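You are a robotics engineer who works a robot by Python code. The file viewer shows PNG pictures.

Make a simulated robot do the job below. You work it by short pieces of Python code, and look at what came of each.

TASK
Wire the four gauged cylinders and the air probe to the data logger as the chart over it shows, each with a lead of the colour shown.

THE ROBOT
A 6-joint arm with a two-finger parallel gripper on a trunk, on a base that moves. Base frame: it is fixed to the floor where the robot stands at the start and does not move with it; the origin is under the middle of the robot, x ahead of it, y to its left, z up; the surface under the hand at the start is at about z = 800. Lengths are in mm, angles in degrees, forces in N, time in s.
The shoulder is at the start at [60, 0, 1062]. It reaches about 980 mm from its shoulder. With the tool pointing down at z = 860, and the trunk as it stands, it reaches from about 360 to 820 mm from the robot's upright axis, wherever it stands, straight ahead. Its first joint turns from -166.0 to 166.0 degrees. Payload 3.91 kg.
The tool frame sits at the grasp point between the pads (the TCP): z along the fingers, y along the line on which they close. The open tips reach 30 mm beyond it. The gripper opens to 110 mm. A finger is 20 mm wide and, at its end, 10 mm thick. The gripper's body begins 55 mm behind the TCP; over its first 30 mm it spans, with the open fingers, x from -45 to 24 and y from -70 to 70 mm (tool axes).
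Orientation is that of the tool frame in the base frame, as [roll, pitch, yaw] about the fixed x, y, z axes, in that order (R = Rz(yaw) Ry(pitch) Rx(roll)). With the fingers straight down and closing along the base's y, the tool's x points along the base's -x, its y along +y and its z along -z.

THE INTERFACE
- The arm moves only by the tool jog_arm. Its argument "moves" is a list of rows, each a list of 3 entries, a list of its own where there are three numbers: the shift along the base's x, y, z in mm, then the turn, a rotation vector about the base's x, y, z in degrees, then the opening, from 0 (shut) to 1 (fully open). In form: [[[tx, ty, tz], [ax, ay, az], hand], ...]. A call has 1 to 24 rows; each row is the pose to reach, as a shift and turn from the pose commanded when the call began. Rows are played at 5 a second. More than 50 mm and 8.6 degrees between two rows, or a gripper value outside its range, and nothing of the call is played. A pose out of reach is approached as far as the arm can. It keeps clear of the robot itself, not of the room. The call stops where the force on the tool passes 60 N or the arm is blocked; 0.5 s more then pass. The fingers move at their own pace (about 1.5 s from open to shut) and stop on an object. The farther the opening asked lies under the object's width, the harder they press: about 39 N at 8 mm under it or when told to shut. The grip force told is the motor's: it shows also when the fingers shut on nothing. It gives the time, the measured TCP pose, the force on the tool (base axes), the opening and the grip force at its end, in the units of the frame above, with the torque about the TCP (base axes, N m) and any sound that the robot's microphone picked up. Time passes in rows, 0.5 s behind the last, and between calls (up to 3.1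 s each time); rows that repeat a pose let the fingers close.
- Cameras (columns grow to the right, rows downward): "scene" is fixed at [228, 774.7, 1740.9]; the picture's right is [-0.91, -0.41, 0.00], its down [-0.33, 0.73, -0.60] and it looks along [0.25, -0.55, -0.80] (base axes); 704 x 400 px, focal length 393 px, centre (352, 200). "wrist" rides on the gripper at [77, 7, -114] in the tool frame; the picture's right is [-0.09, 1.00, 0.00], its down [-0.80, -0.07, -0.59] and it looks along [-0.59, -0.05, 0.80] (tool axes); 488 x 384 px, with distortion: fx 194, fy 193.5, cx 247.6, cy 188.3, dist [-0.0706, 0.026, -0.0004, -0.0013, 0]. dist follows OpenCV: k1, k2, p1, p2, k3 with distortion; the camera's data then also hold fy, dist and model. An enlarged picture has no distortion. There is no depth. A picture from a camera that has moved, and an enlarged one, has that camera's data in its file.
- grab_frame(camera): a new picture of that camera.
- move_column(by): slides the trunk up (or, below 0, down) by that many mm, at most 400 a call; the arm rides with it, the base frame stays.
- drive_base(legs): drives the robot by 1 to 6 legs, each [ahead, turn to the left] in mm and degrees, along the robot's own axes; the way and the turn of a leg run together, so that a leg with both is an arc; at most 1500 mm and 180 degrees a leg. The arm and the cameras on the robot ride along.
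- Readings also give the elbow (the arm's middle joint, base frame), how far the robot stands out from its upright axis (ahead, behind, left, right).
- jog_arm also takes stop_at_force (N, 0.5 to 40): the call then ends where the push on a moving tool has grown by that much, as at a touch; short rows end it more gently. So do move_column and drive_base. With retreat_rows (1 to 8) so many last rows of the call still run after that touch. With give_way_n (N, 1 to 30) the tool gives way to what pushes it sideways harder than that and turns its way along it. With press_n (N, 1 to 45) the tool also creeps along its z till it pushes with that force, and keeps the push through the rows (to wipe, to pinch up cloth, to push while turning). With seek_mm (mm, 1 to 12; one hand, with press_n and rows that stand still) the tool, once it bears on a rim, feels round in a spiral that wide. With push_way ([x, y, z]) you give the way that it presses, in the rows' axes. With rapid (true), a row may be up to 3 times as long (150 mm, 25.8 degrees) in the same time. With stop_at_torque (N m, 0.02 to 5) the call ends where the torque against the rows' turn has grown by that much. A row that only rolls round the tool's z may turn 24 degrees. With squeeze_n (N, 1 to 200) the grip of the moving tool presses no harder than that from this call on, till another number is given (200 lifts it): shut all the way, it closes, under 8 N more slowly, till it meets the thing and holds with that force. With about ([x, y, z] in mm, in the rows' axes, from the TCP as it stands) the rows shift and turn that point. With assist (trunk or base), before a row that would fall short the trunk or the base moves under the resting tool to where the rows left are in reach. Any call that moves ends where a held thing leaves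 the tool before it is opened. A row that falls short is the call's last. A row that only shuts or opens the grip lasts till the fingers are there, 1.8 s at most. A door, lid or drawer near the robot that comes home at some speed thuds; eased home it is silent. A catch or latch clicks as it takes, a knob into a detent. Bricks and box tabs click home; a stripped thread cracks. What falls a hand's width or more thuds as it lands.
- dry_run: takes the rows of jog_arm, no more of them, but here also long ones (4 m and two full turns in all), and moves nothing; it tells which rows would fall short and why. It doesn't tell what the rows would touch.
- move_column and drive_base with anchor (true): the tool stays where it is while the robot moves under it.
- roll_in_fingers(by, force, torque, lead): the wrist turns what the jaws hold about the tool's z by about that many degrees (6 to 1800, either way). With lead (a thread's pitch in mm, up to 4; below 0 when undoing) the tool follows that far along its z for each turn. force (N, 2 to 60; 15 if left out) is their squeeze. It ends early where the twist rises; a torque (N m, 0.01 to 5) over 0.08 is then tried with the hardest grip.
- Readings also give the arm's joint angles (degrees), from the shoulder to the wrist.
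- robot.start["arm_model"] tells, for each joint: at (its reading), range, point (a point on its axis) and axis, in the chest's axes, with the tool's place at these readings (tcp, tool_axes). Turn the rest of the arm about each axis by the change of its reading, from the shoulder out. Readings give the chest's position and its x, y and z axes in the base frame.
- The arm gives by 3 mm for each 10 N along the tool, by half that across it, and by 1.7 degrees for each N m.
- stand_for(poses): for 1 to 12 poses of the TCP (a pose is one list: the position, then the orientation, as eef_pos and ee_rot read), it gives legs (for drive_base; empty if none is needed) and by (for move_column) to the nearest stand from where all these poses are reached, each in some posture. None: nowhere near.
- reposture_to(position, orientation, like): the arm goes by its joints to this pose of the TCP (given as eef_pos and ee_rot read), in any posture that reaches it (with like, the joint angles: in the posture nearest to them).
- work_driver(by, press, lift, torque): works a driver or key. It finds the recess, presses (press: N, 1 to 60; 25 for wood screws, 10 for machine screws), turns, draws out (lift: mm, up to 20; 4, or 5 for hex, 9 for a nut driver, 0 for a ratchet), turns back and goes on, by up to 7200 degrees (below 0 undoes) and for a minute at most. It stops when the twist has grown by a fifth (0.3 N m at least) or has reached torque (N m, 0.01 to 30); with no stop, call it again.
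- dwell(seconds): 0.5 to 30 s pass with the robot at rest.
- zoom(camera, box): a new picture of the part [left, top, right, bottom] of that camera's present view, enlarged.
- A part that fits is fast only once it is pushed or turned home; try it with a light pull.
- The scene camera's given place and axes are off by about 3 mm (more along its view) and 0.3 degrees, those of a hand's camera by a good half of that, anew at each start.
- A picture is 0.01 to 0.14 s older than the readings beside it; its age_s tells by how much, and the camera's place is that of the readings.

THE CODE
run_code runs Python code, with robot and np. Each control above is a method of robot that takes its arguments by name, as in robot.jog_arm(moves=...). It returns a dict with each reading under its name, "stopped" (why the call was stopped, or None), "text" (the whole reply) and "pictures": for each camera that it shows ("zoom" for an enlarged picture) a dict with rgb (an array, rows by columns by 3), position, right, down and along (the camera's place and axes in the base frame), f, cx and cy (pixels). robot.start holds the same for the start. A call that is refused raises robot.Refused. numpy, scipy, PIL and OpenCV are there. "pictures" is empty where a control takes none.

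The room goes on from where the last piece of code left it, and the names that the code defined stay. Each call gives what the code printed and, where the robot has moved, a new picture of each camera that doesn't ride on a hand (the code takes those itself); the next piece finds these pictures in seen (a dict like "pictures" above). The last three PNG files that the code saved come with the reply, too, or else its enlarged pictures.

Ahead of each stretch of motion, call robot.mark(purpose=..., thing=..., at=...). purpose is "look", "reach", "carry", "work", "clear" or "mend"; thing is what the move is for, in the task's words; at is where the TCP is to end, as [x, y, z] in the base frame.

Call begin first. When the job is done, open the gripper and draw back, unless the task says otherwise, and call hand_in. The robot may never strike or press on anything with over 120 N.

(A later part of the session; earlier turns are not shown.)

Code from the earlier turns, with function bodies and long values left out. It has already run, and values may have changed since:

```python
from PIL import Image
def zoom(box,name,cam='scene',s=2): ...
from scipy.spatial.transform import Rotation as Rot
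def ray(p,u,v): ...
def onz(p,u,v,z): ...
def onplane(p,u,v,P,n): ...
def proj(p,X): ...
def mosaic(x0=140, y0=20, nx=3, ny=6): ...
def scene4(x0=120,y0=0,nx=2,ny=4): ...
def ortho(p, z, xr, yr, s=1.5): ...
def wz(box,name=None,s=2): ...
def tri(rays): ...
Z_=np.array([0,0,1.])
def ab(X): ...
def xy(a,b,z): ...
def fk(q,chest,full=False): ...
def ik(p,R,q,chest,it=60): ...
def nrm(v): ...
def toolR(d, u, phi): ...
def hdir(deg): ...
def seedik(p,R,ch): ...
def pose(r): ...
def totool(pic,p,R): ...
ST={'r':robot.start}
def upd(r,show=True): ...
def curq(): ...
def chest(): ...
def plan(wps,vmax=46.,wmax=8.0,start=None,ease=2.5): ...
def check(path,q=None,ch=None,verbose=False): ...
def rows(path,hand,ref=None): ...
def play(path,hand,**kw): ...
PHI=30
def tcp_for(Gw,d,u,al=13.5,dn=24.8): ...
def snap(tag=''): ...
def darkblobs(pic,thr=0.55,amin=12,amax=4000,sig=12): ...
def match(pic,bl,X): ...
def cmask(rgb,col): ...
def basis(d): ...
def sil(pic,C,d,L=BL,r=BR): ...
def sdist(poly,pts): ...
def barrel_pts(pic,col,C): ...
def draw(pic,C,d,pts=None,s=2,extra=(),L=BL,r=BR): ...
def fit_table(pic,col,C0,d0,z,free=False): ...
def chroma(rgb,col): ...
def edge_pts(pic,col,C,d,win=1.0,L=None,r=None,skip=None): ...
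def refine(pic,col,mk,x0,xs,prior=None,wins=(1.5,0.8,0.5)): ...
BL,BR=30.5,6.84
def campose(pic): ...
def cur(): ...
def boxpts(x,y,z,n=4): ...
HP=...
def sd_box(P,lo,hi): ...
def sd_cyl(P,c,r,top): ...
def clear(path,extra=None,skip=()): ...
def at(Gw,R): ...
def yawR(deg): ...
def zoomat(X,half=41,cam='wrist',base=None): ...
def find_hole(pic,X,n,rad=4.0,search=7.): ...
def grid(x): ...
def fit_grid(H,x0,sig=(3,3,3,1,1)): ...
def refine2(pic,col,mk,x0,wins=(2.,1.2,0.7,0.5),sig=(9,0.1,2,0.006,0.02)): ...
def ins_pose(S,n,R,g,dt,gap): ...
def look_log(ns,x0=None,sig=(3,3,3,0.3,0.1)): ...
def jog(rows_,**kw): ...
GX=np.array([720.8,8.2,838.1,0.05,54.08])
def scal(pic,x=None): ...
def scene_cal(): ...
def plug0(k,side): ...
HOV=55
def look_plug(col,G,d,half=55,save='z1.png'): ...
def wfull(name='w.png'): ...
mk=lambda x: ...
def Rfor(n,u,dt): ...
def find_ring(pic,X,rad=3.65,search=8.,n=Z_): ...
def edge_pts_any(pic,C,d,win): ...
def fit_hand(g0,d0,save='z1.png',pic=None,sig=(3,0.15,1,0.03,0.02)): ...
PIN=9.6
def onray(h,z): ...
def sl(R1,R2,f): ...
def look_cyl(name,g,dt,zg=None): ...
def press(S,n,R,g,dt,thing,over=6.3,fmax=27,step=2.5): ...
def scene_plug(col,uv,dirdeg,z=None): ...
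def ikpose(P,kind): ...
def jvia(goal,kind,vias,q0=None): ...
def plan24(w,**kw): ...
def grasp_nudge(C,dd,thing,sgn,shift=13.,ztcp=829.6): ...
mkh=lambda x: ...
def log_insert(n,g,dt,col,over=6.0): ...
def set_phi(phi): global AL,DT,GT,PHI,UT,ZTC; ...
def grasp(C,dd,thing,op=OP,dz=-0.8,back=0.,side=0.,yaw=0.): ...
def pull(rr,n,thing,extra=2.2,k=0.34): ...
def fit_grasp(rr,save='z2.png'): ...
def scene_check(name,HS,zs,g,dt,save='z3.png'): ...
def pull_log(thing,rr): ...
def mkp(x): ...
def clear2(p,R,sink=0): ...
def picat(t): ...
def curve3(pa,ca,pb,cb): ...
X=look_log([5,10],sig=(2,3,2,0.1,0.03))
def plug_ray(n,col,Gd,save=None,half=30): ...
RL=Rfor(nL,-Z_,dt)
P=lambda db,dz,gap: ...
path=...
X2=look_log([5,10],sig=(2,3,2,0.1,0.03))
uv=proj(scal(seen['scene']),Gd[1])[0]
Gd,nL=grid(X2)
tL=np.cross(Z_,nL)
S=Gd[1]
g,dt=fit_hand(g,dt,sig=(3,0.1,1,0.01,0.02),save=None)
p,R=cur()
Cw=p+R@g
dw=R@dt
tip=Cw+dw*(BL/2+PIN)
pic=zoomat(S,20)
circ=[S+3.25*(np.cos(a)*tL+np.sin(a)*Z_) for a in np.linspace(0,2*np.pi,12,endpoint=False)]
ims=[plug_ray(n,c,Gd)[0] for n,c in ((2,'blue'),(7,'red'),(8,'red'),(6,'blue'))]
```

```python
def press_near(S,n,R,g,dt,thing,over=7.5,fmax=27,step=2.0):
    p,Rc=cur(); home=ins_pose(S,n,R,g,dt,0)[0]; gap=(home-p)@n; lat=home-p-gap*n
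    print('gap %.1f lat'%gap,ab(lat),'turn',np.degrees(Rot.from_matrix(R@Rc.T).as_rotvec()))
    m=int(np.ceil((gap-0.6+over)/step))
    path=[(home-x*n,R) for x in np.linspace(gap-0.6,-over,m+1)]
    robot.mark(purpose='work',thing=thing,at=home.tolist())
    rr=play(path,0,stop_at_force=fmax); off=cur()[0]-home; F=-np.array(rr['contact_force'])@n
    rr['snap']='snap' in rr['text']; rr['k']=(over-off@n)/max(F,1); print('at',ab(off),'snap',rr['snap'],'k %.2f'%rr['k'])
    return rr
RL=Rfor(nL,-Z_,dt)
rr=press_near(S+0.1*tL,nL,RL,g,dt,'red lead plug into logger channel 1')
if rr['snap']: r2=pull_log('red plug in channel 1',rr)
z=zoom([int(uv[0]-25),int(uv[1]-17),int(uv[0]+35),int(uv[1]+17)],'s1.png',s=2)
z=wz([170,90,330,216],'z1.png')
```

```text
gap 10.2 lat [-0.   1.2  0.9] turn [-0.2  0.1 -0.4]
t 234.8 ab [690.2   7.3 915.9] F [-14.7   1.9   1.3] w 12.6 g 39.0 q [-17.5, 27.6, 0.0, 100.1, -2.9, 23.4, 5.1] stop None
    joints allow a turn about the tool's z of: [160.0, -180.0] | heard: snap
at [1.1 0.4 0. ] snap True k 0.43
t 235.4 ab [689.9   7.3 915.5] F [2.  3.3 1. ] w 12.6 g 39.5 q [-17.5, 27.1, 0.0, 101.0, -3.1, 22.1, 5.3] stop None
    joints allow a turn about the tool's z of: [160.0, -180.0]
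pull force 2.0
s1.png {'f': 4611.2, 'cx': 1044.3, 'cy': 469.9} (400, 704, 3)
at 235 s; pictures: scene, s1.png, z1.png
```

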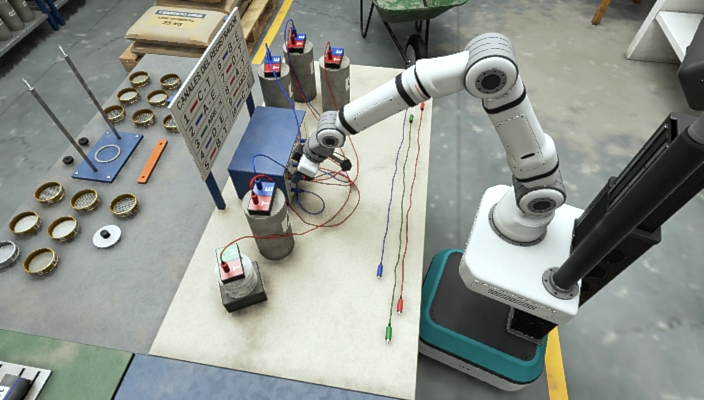

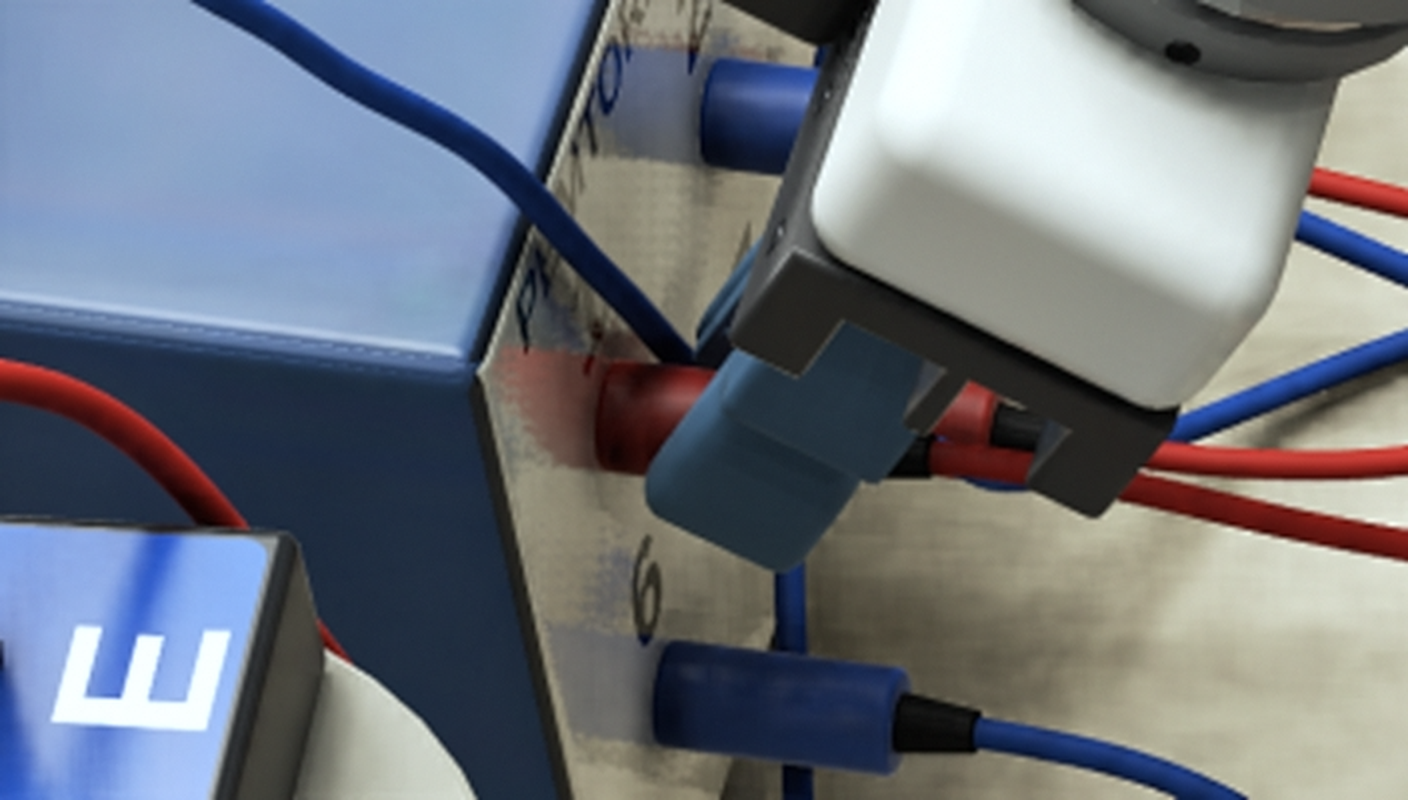

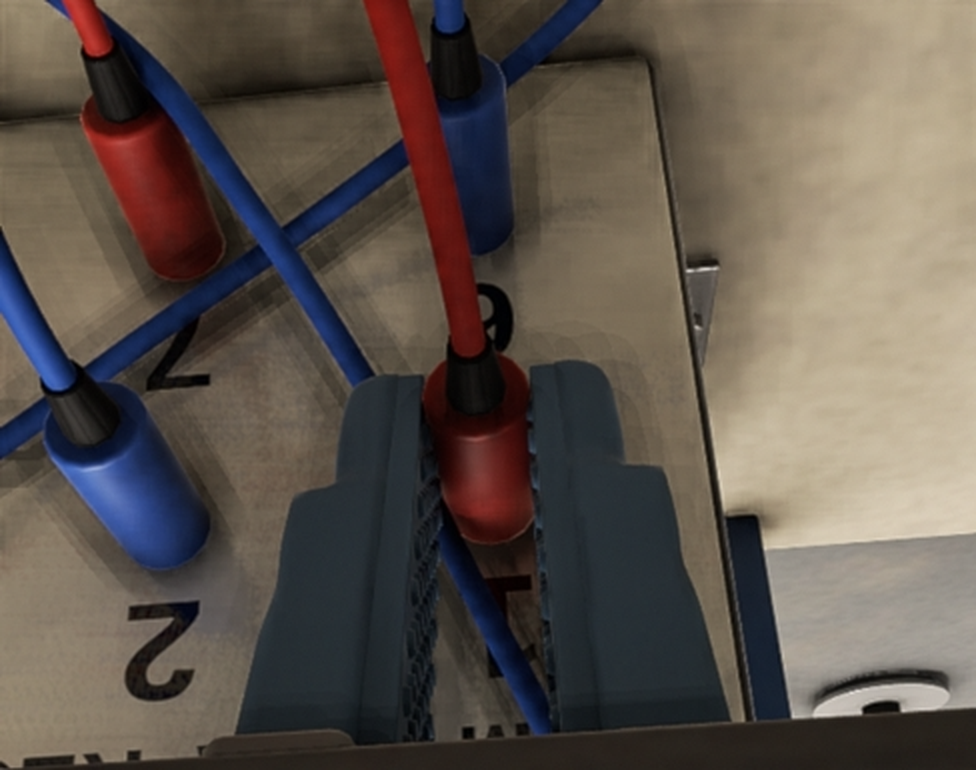

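```python
PA1=wz([0,20,220,193]); PA2=wz([0,110,220,283]); PAf=dict(ST['pic'])
G,d=scene_plug('blue',(379,271),89)
hov=at(G+HOV*Z_,toolR(d,-Z_,PHI))
p,R=cur()
w=[(p+xy(-24,0,48),R),(xy(590,60,975),yawR(22)),(xy(490,155,935),yawR(68)),hov]
path,kw=plan24(w); ok,q=check(path); clear(path[2:]); print(ab(hov[0]),kw)
if ok:
    robot.mark(purpose='clear',thing='red plug in channel 1',at=w[0][0].tolist())
    jog([((0,0,0),24/110)])
    robot.mark(purpose='reach',thing='blue lead plug (channel 10)',at=hov[0].tolist())
    path,kw=plan24(w); rr=play(path,24/110,**kw)
    C,dd=look_plug('blue',G,d); wfull()
    zs=zoom([270,60,400,230],'s1.png',s=2)
```

```text
scene plug [432.2 212.7 807.3] dir 88 e 0.30
wmax 8.0
rows 15 qmin [ -32.     9.1  101.    -3.1   22.1 -111.6] qmax [-17.5  27.1 128.7  49.8  38.4   5.3] max step [ 2.2  5.1  5.4  8.1  2.9 13.5] err 0.0
clear [(55, ('fing', 'logger'), 0), (103, ('body', 'A'), 0), (105, ('fing', 'A'), 0), (120, ('body', 'logger'), 0), (122, ('body', 'table'), 12)]
[431.8 199.2 886.8] {}
t 236.3 ab [688.4   7.2 916.4] F [-0.3  0.7 -0.9] w 23.3 g 0.0 q [-17.5, 27.2, 0.0, 100.8, -3.1, 22.8, 5.3] stop None
    mean force: [0.33, 1.16, 0.03] | joints allow a turn about the tool's z of: [160.0, -180.0]
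wmax 8.0
t 239.8 ab [432.4 193.3 884.8] F [0.2 0.  0.4] w 23.3 g 0.1 q [-31.3, 13.8, 0.0, 129.2, 50.6, 38.2, -113.0] stop None
    joints allow a turn about the tool's z of: [280.0, -60.0]
plug [430.9 210.3 807.3] moved [-1.3 -2.4  0. ] dir 88.4 e 0.046 141
s1.png {'f': 924.7, 'cx': 392.0, 'cy': 329.4} (400, 704, 3)
at 240 s; pictures: scene, z1.png, w.png, s1.png
```

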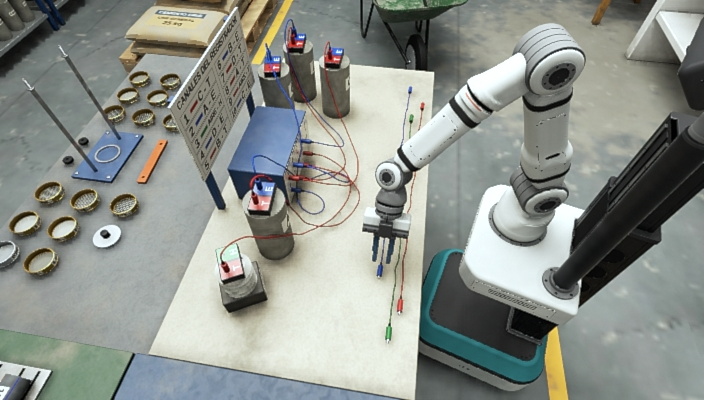

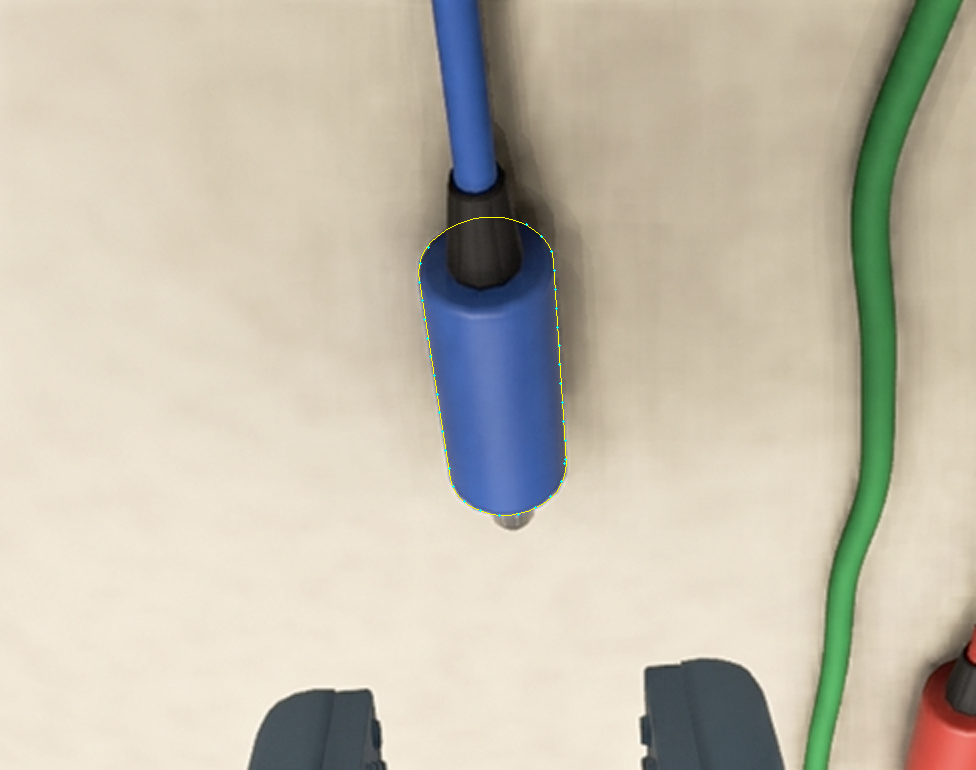

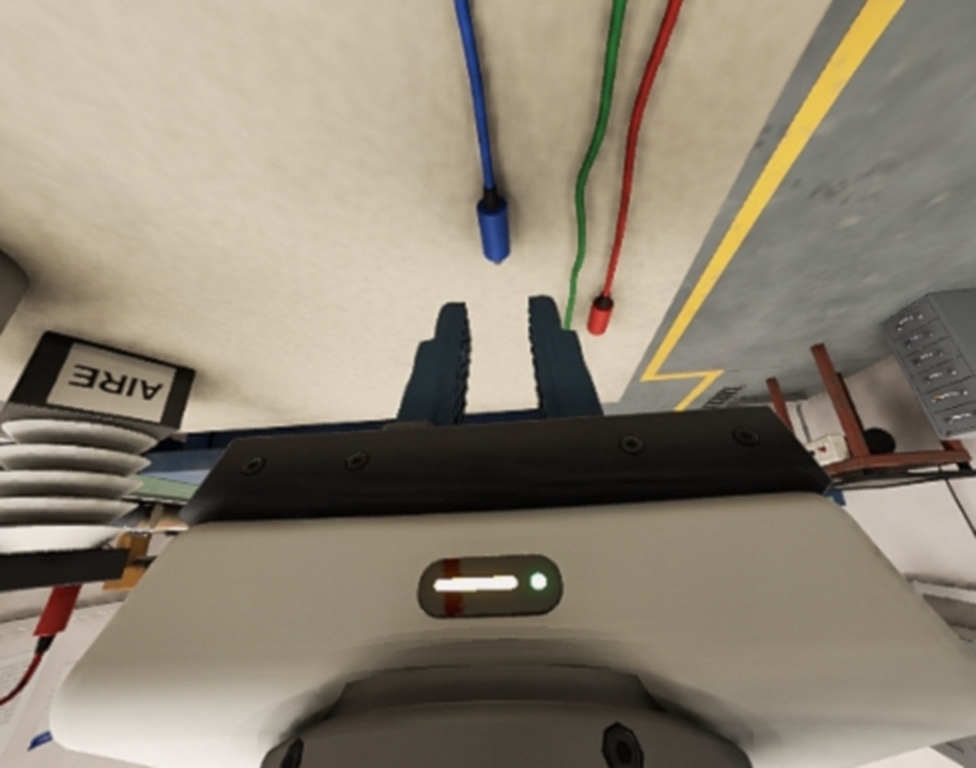

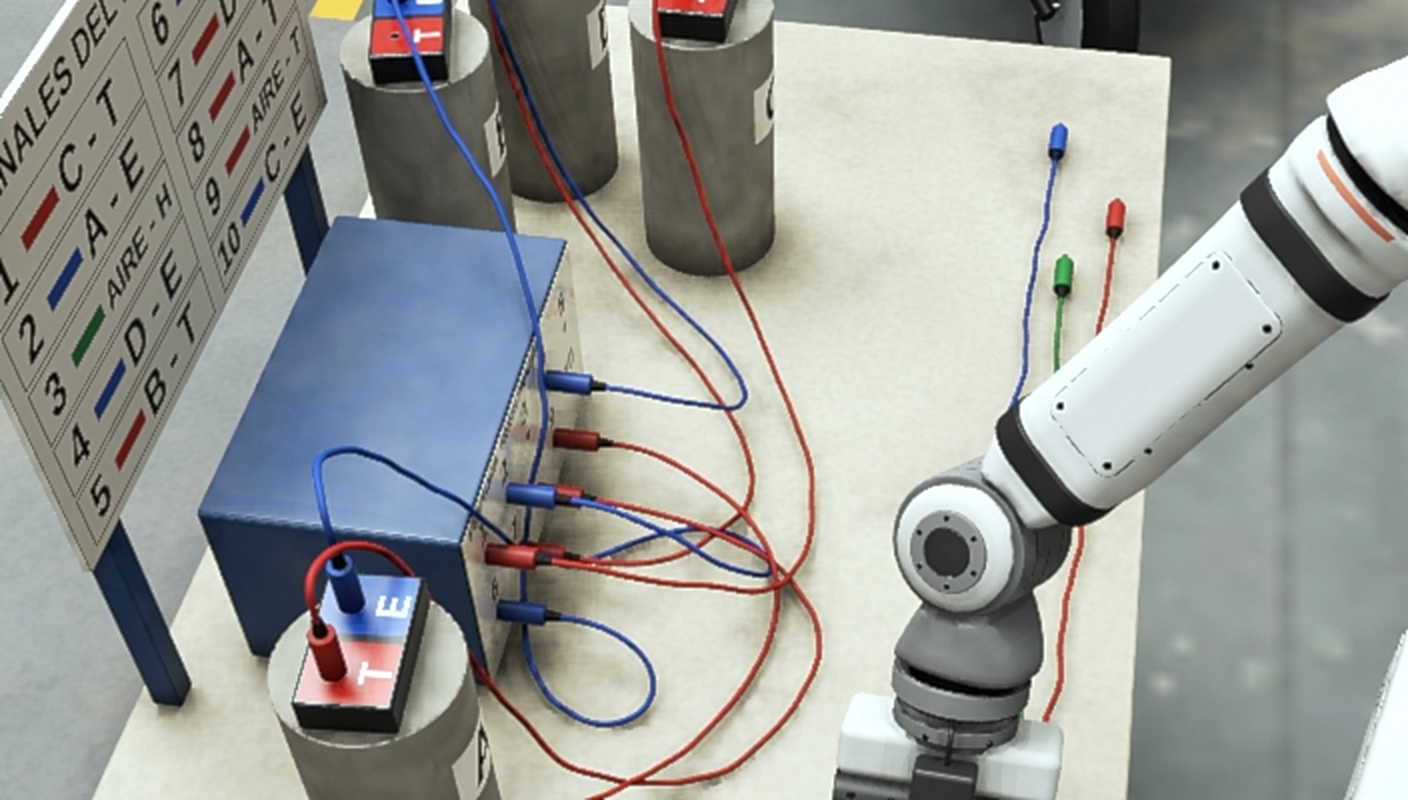

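```python
Image.fromarray(PA1['rgb']).resize((976,768),Image.LANCZOS).save('a1.png')
Image.fromarray(PA2['rgb']).resize((976,768),Image.LANCZOS).save('a2.png')
Image.fromarray(PAf['rgb']).resize((976,768),Image.LANCZOS).save('a3.png')
print({k:(ab(np.array(v)) if False else v.shape) for k,v in HP.items()})
for k,v in HP.items(): print(k,v.min(0),v.max(0))
```

```text
{'fing': (150, 3), 'body': (80, 3), 'box': (80, 3), 'cam': (80, 3), 'wrist': (60, 3)}
fing [-10. -23. -55.] [10. 23. 28.]
body [ -24.  -55. -105.] [ 24.  55. -55.]
box [ -45.  -18. -105.] [-24.  18. -65.]
cam [  72.  -10. -142.] [ 106.   22. -103.]
wrist [ -55.  -55. -245.] [  55.   55. -110.]
at 240 s; pictures: a1.png, a2.png, a3.png
```

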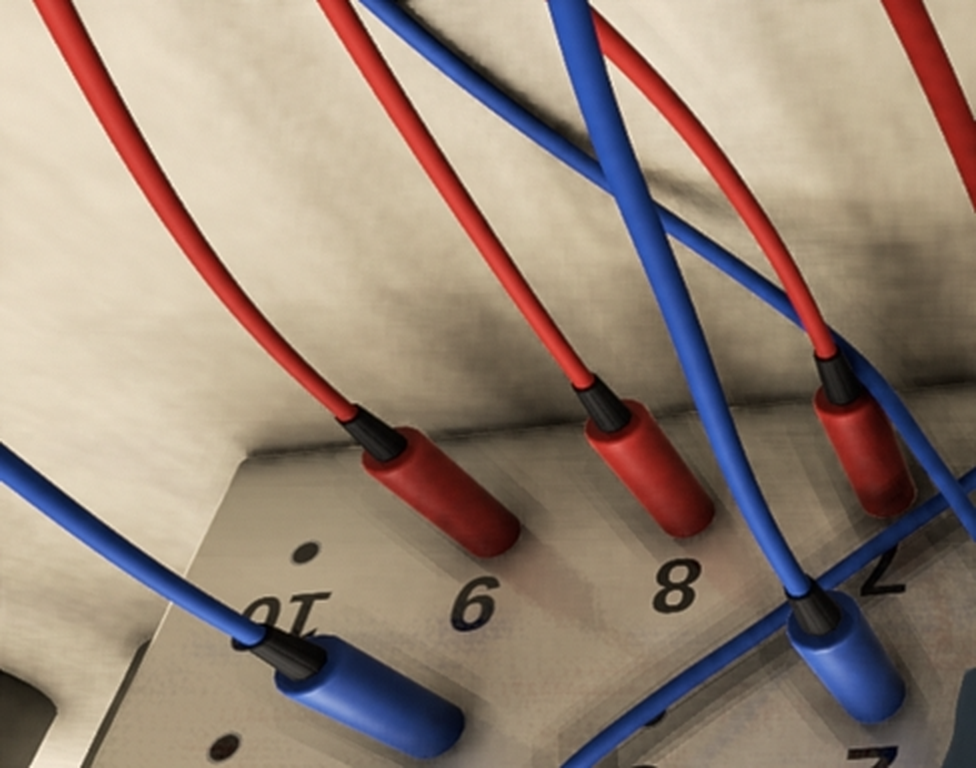

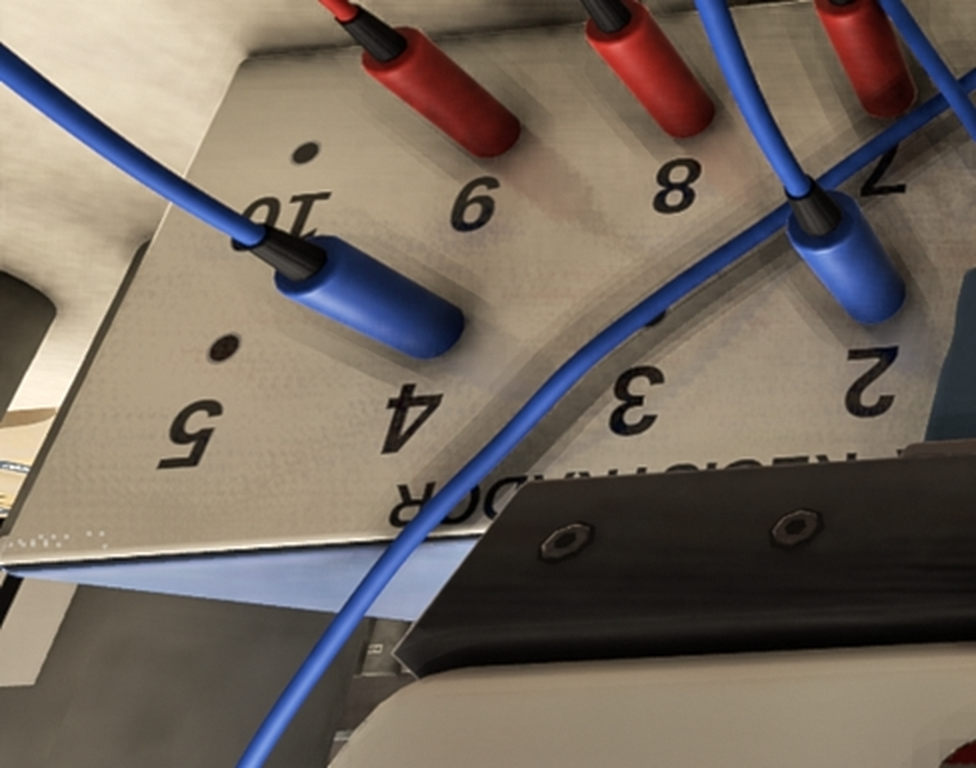

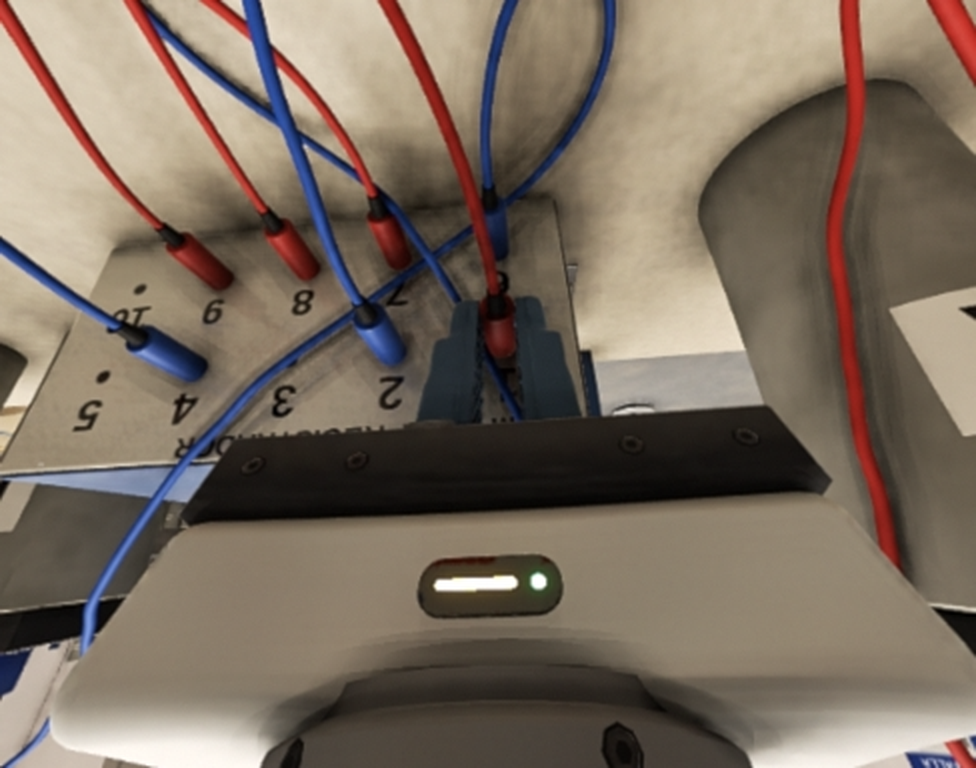

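```python
rr=grasp(C,dd,'blue lead plug (channel 10)',op=24/110,dz=-0.7,back=0.5)
g,dt=fit_grasp(rr,save='z3.png')
Gd,nL=grid(GX); RL=Rfor(nL,-Z_,dt)
pre=ins_pose(Gd[10],nL,RL,g,dt,28)
p,R=cur()
w=[(p+xy(6,-10,40),R),(xy(478,85,930),yawR(60)),(xy(555,-80,958),yawR(25)),(xy(636,-182,930),yawR(4)),pre]
path,kw=plan24(w); ok,q=check(path); clear(path); print(ab(pre[0]),kw)
```

```text
clear [(66, ('body', 'table'), 0), (66, ('cam', 'table'), 0), (98, ('box', 'table'), 0), (107, ('wrist', 'table'), 0), (204, ('body', 'A'), 0)]
t 241.9 ab [431.1 196.8 831. ] F [ 0.7  0.3 -0.1] w 12.6 g 39.3 q [-31.5, 20.7, 0.0, 130.7, 60.1, 33.6, -125.0] stop None
    joints allow a turn about the tool's z of: [290.0, -40.0]
grasp off [0.6 1.7 0.5]
F -0.1 h -0.2 dn -1.14
in hand: along -0.61 down 0.32 y -0.16 pitch 0.2 yaw 0.3 n 49 56
wmax 8.0
rows 16 qmin [ -31.5    6.3  102.9   27.3   18.6 -125. ] qmax [  5.   32.1 130.7  60.1  39.6 -43.5] max step [4.1 5.6 5.1 6.1 4.3 8.3] err 0.0
clear [(30, ('fing', 'logger'), 15), (47, ('box', 'logger'), 15), (60, ('body', 'logger'), 15), (80, ('body', 'table'), 0), (80, ('cam', 'table'), 0)]
[ 664.  -191.6  861.8] {}
at 242 s; pictures: scene, z3.png
```

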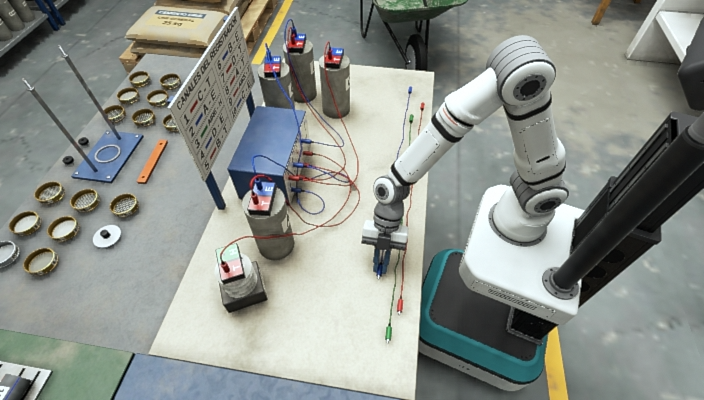

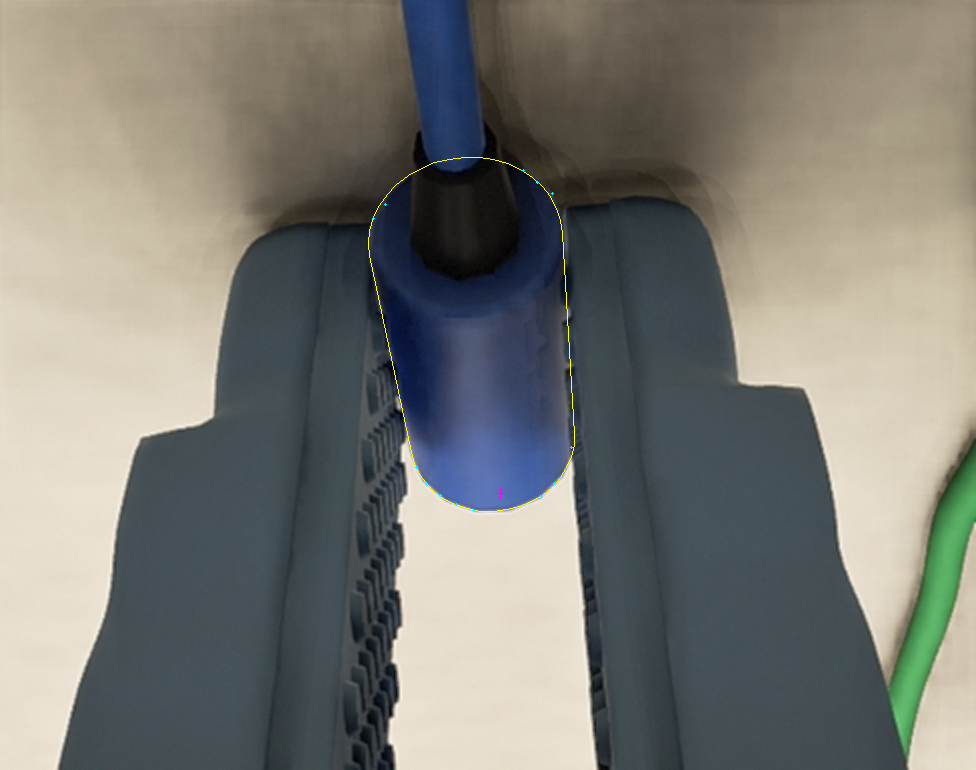

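```python
robot.mark(purpose='carry',thing='blue lead plug to logger channel 10',at=pre[0].tolist())
rr=play(path,0,**kw)
g,dt=fit_hand(g,dt,sig=(3,0.1,1,0.015,0.02),save='z2.png'); wfull()
X=look_log([3,5,10],sig=(2,3,2,0.1,0.03))
zs=zoom([270,60,400,230],'s1.png',s=2)
```

```text
t 245.7 ab [ 664.9 -193.4  861.4] F [-0.1  0.  -0.4] w 12.6 g 39.1 q [4.2, 32.1, 0.0, 102.6, 29.9, 19.1, -45.0] stop None
    joints allow a turn about the tool's z of: [220.0, -130.0]
in hand: along 0.05 down 0.01 y 0.01 pitch 0.5 yaw -0.2 n 51 58
holes [10]
grid [720.73, 8.98, 837.93, 0.05, 54.08] rms 0.00
s1.png {'f': 924.7, 'cx': 392.0, 'cy': 329.4} (400, 704, 3)
at 246 s; pictures: scene, z2.png, w.png, s1.png
```

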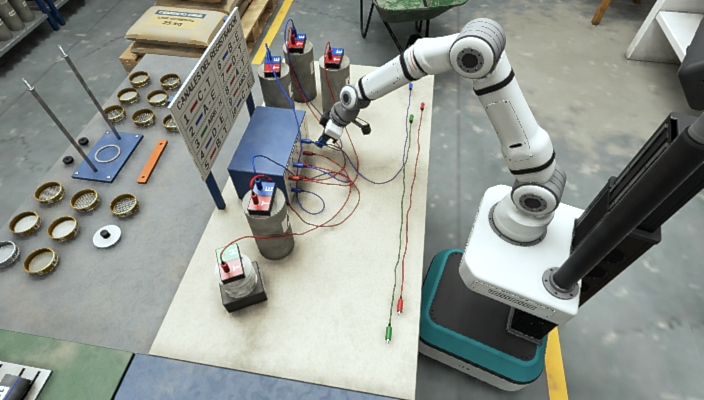

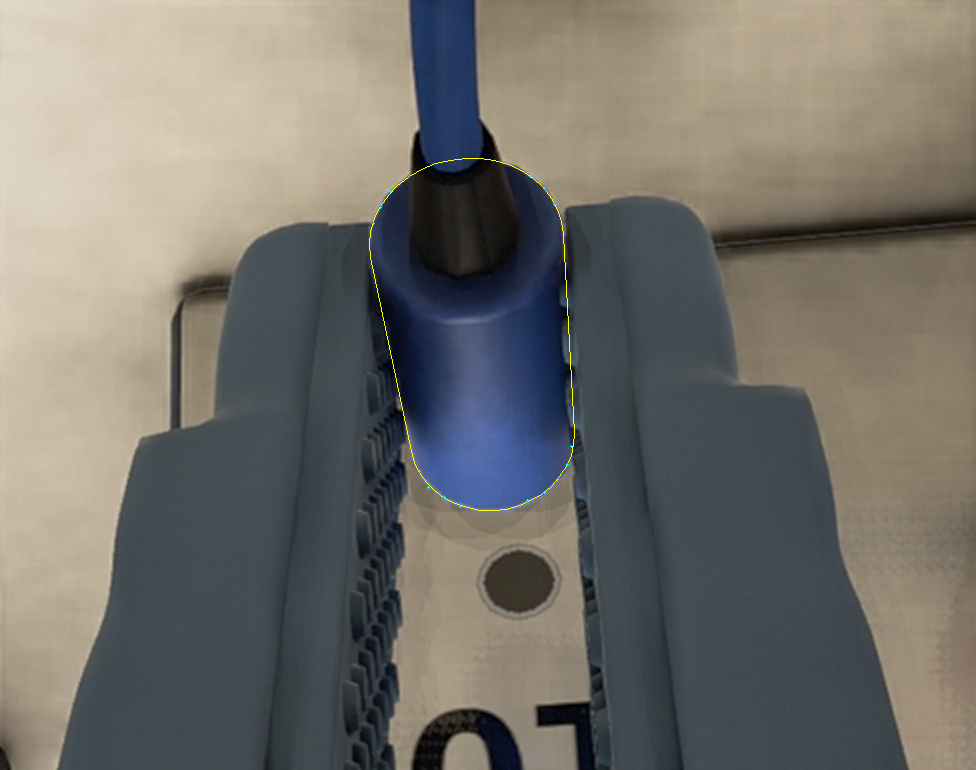

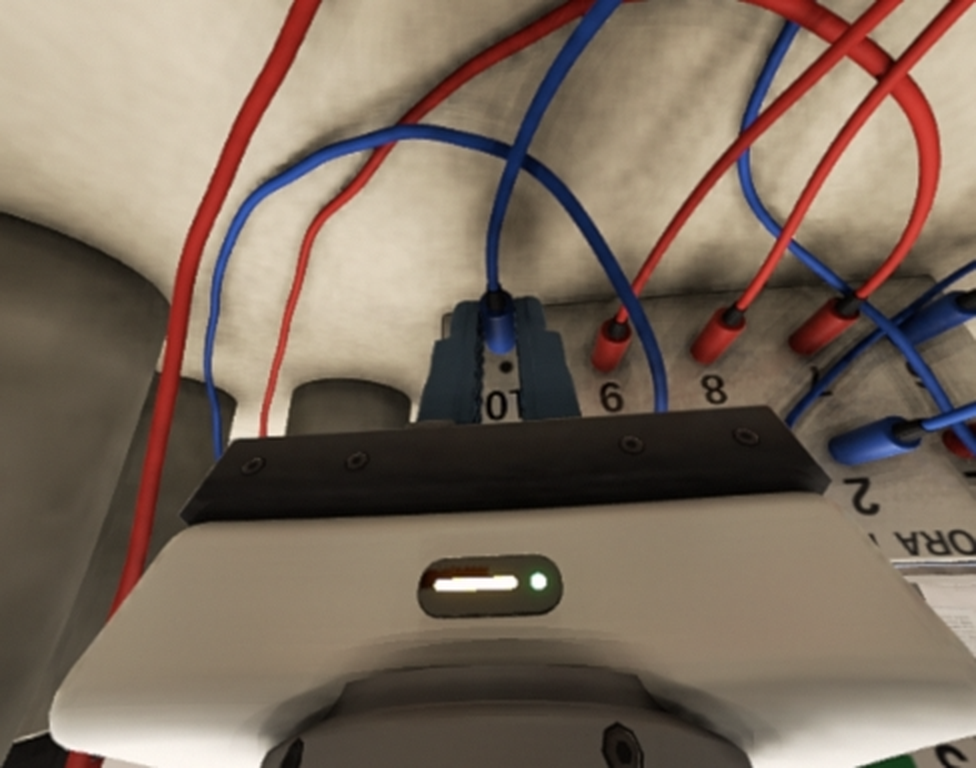

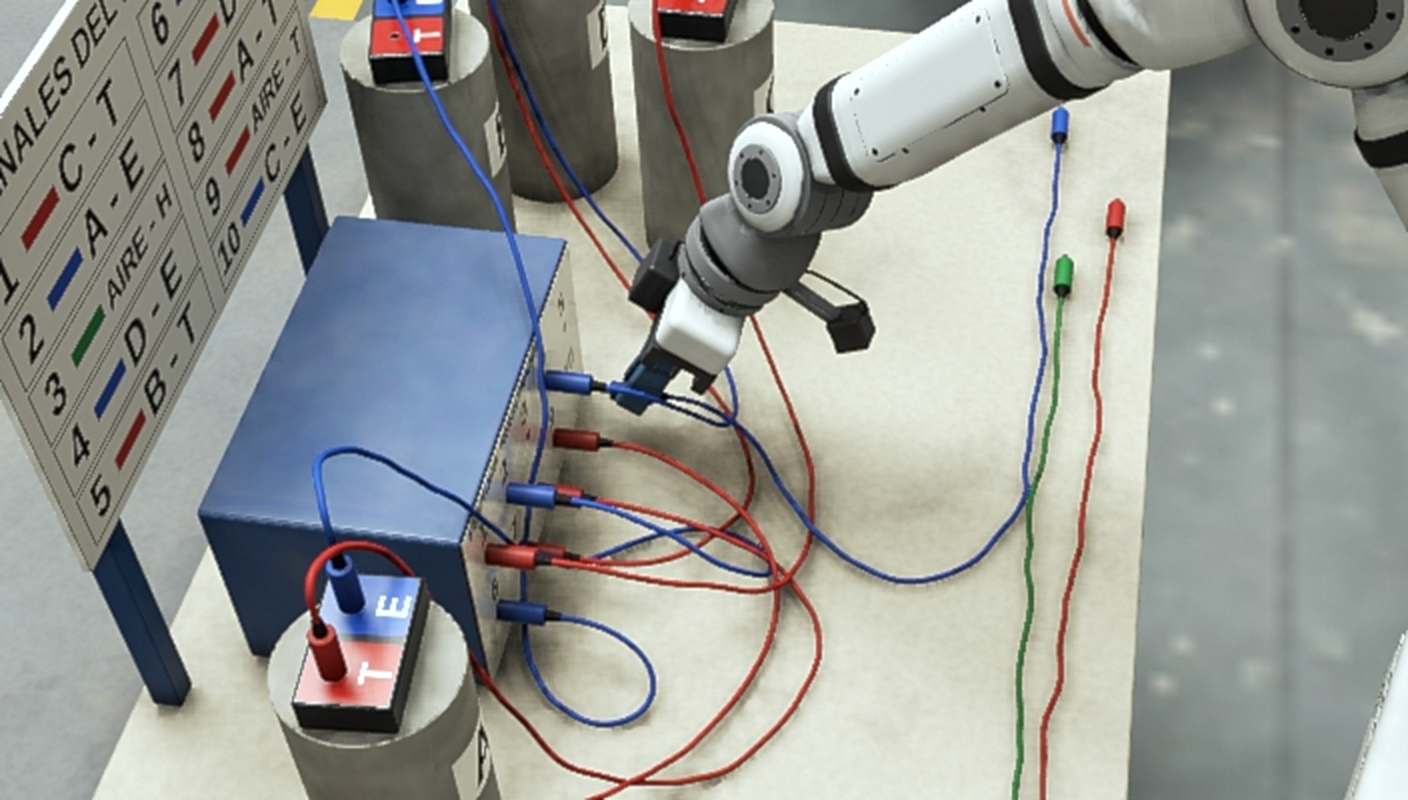

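```python
Gd,nL=grid(X); RL=Rfor(nL,-Z_,dt)
rr=press(Gd[10],nL,RL,g,dt,'blue lead plug into logger channel 10',over=7.5,step=2.0)
if rr['snap']: r2=pull_log('blue plug in channel 10',rr)
wfull()
G,d=scene_plug('blue',(410,87),-89)
```

```text
gap 26.6 lat [-0.   0.4  0.4] turn [ 0.1 -0.7  0.5]
t 248.9 ab [ 691.2 -193.4  862.4] F [-16.3  -3.1  -0.5] w 12.6 g 39.0 q [3.3, 35.3, 0.0, 96.9, 26.5, 21.2, -40.8] stop None
    joints allow a turn about the tool's z of: [210.0, -130.0] | heard: snap
at [ 1.3 -0.1 -0.1] snap True k 0.38
t 249.6 ab [ 690.8 -193.2  862. ] F [ 5.2 -3.9 -3.9] w 12.6 g 38.8 q [3.4, 34.8, 0.0, 97.9, 28.1, 20.0, -42.4] stop None
    joints allow a turn about the tool's z of: [210.0, -130.0]
pull force 5.2
scene plug [ 408.9 -576.6  807.3] dir -88 e 0.51
at 250 s; pictures: scene, w.png
```

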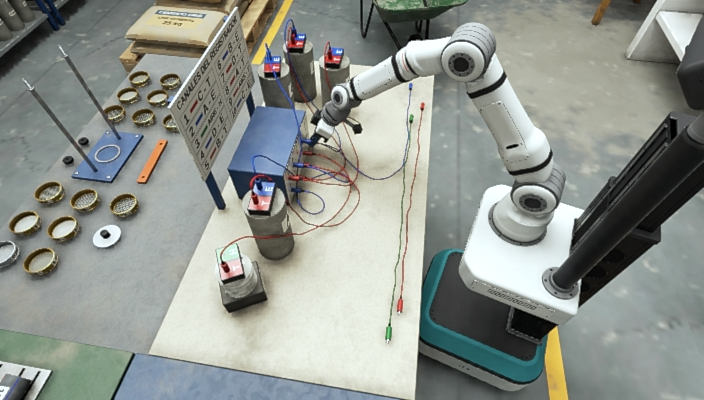

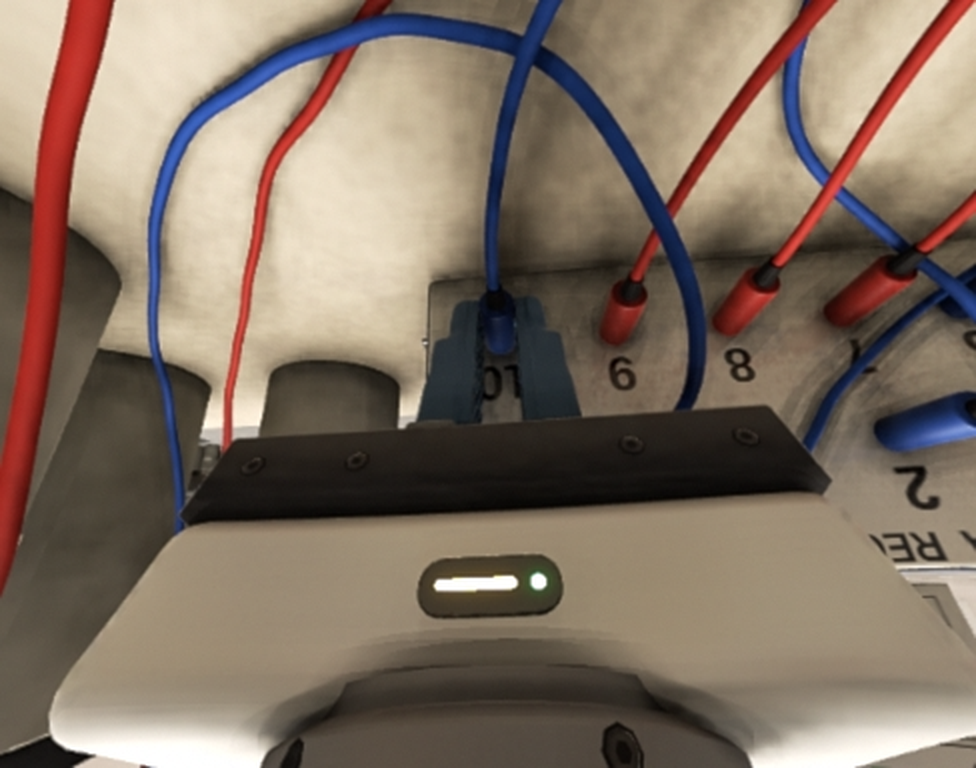

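```python
hov=at(G+HOV*Z_,toolR(d,-Z_,PHI))
p,R=cur()
w=[(p+xy(-24,0,48),R),(xy(585,-205,970),yawR(-10)),(xy(485,-320,965),yawR(-42)),(xy(420,-490,925),yawR(-78)),hov]
path,kw=plan24(w); ok,q=check(path); clear(path[2:]); print(ab(hov[0]),kw)
if ok:
    robot.mark(purpose='clear',thing='blue plug in channel 10',at=w[0][0].tolist())
    jog([((0,0,0),24/110)])
    robot.mark(purpose='reach',thing='blue lead plug (for C-E)',at=hov[0].tolist())
    path,kw=plan24(w); rr=play(path,24/110,**kw)
    C,dd=look_plug('blue',G,d); wfull()
    zs=zoom([270,20,400,190],'s1.png',s=2)
```

```text
wmax 8.0
rows 16 qmin [  3.3   9.7  95.4 -34.9  20.  -42.4] qmax [ 37.   34.8 118.3  28.1  30.8  62.9] max step [ 3.2  6.1  5.2  6.3  2.2 10.1] err 0.0
clear [(53, ('fing', 'logger'), 0), (100, ('body', 'logger'), 0), (104, ('box', 'logger'), 0), (115, ('body', 'C'), 0), (122, ('body', 'table'), 13)]
[ 408.4 -563.1  886.8] {}
t 251.0 ab [ 692.3 -190.8  863.5] F [ 0.1 -0.3  0.1] w 23.4 g 0.1 q [3.3, 34.7, 0.0, 98.0, 28.1, 20.0, -42.4] stop None
    mean force: [1.22, -0.33, -0.94] | joints allow a turn about the tool's z of: [210.0, -130.0]
wmax 8.0
t 254.7 ab [ 409.3 -559.4  889.8] F [ 0.9 -0.6 -0.2] w 23.4 g 0.1 q [36.9, 33.0, 0.0, 95.9, -34.8, 30.7, 62.8] stop None
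    joints allow a turn about the tool's z of: [110.0, -230.0]
plug [ 413.6 -574.3  807.3] moved [4.7 2.3 0. ] dir -88.0 e 0.055 141
s1.png {'f': 924.7, 'cx': 392.0, 'cy': 423.5} (400, 704, 3)
at 255 s; pictures: scene, z1.png, w.png, s1.png
```

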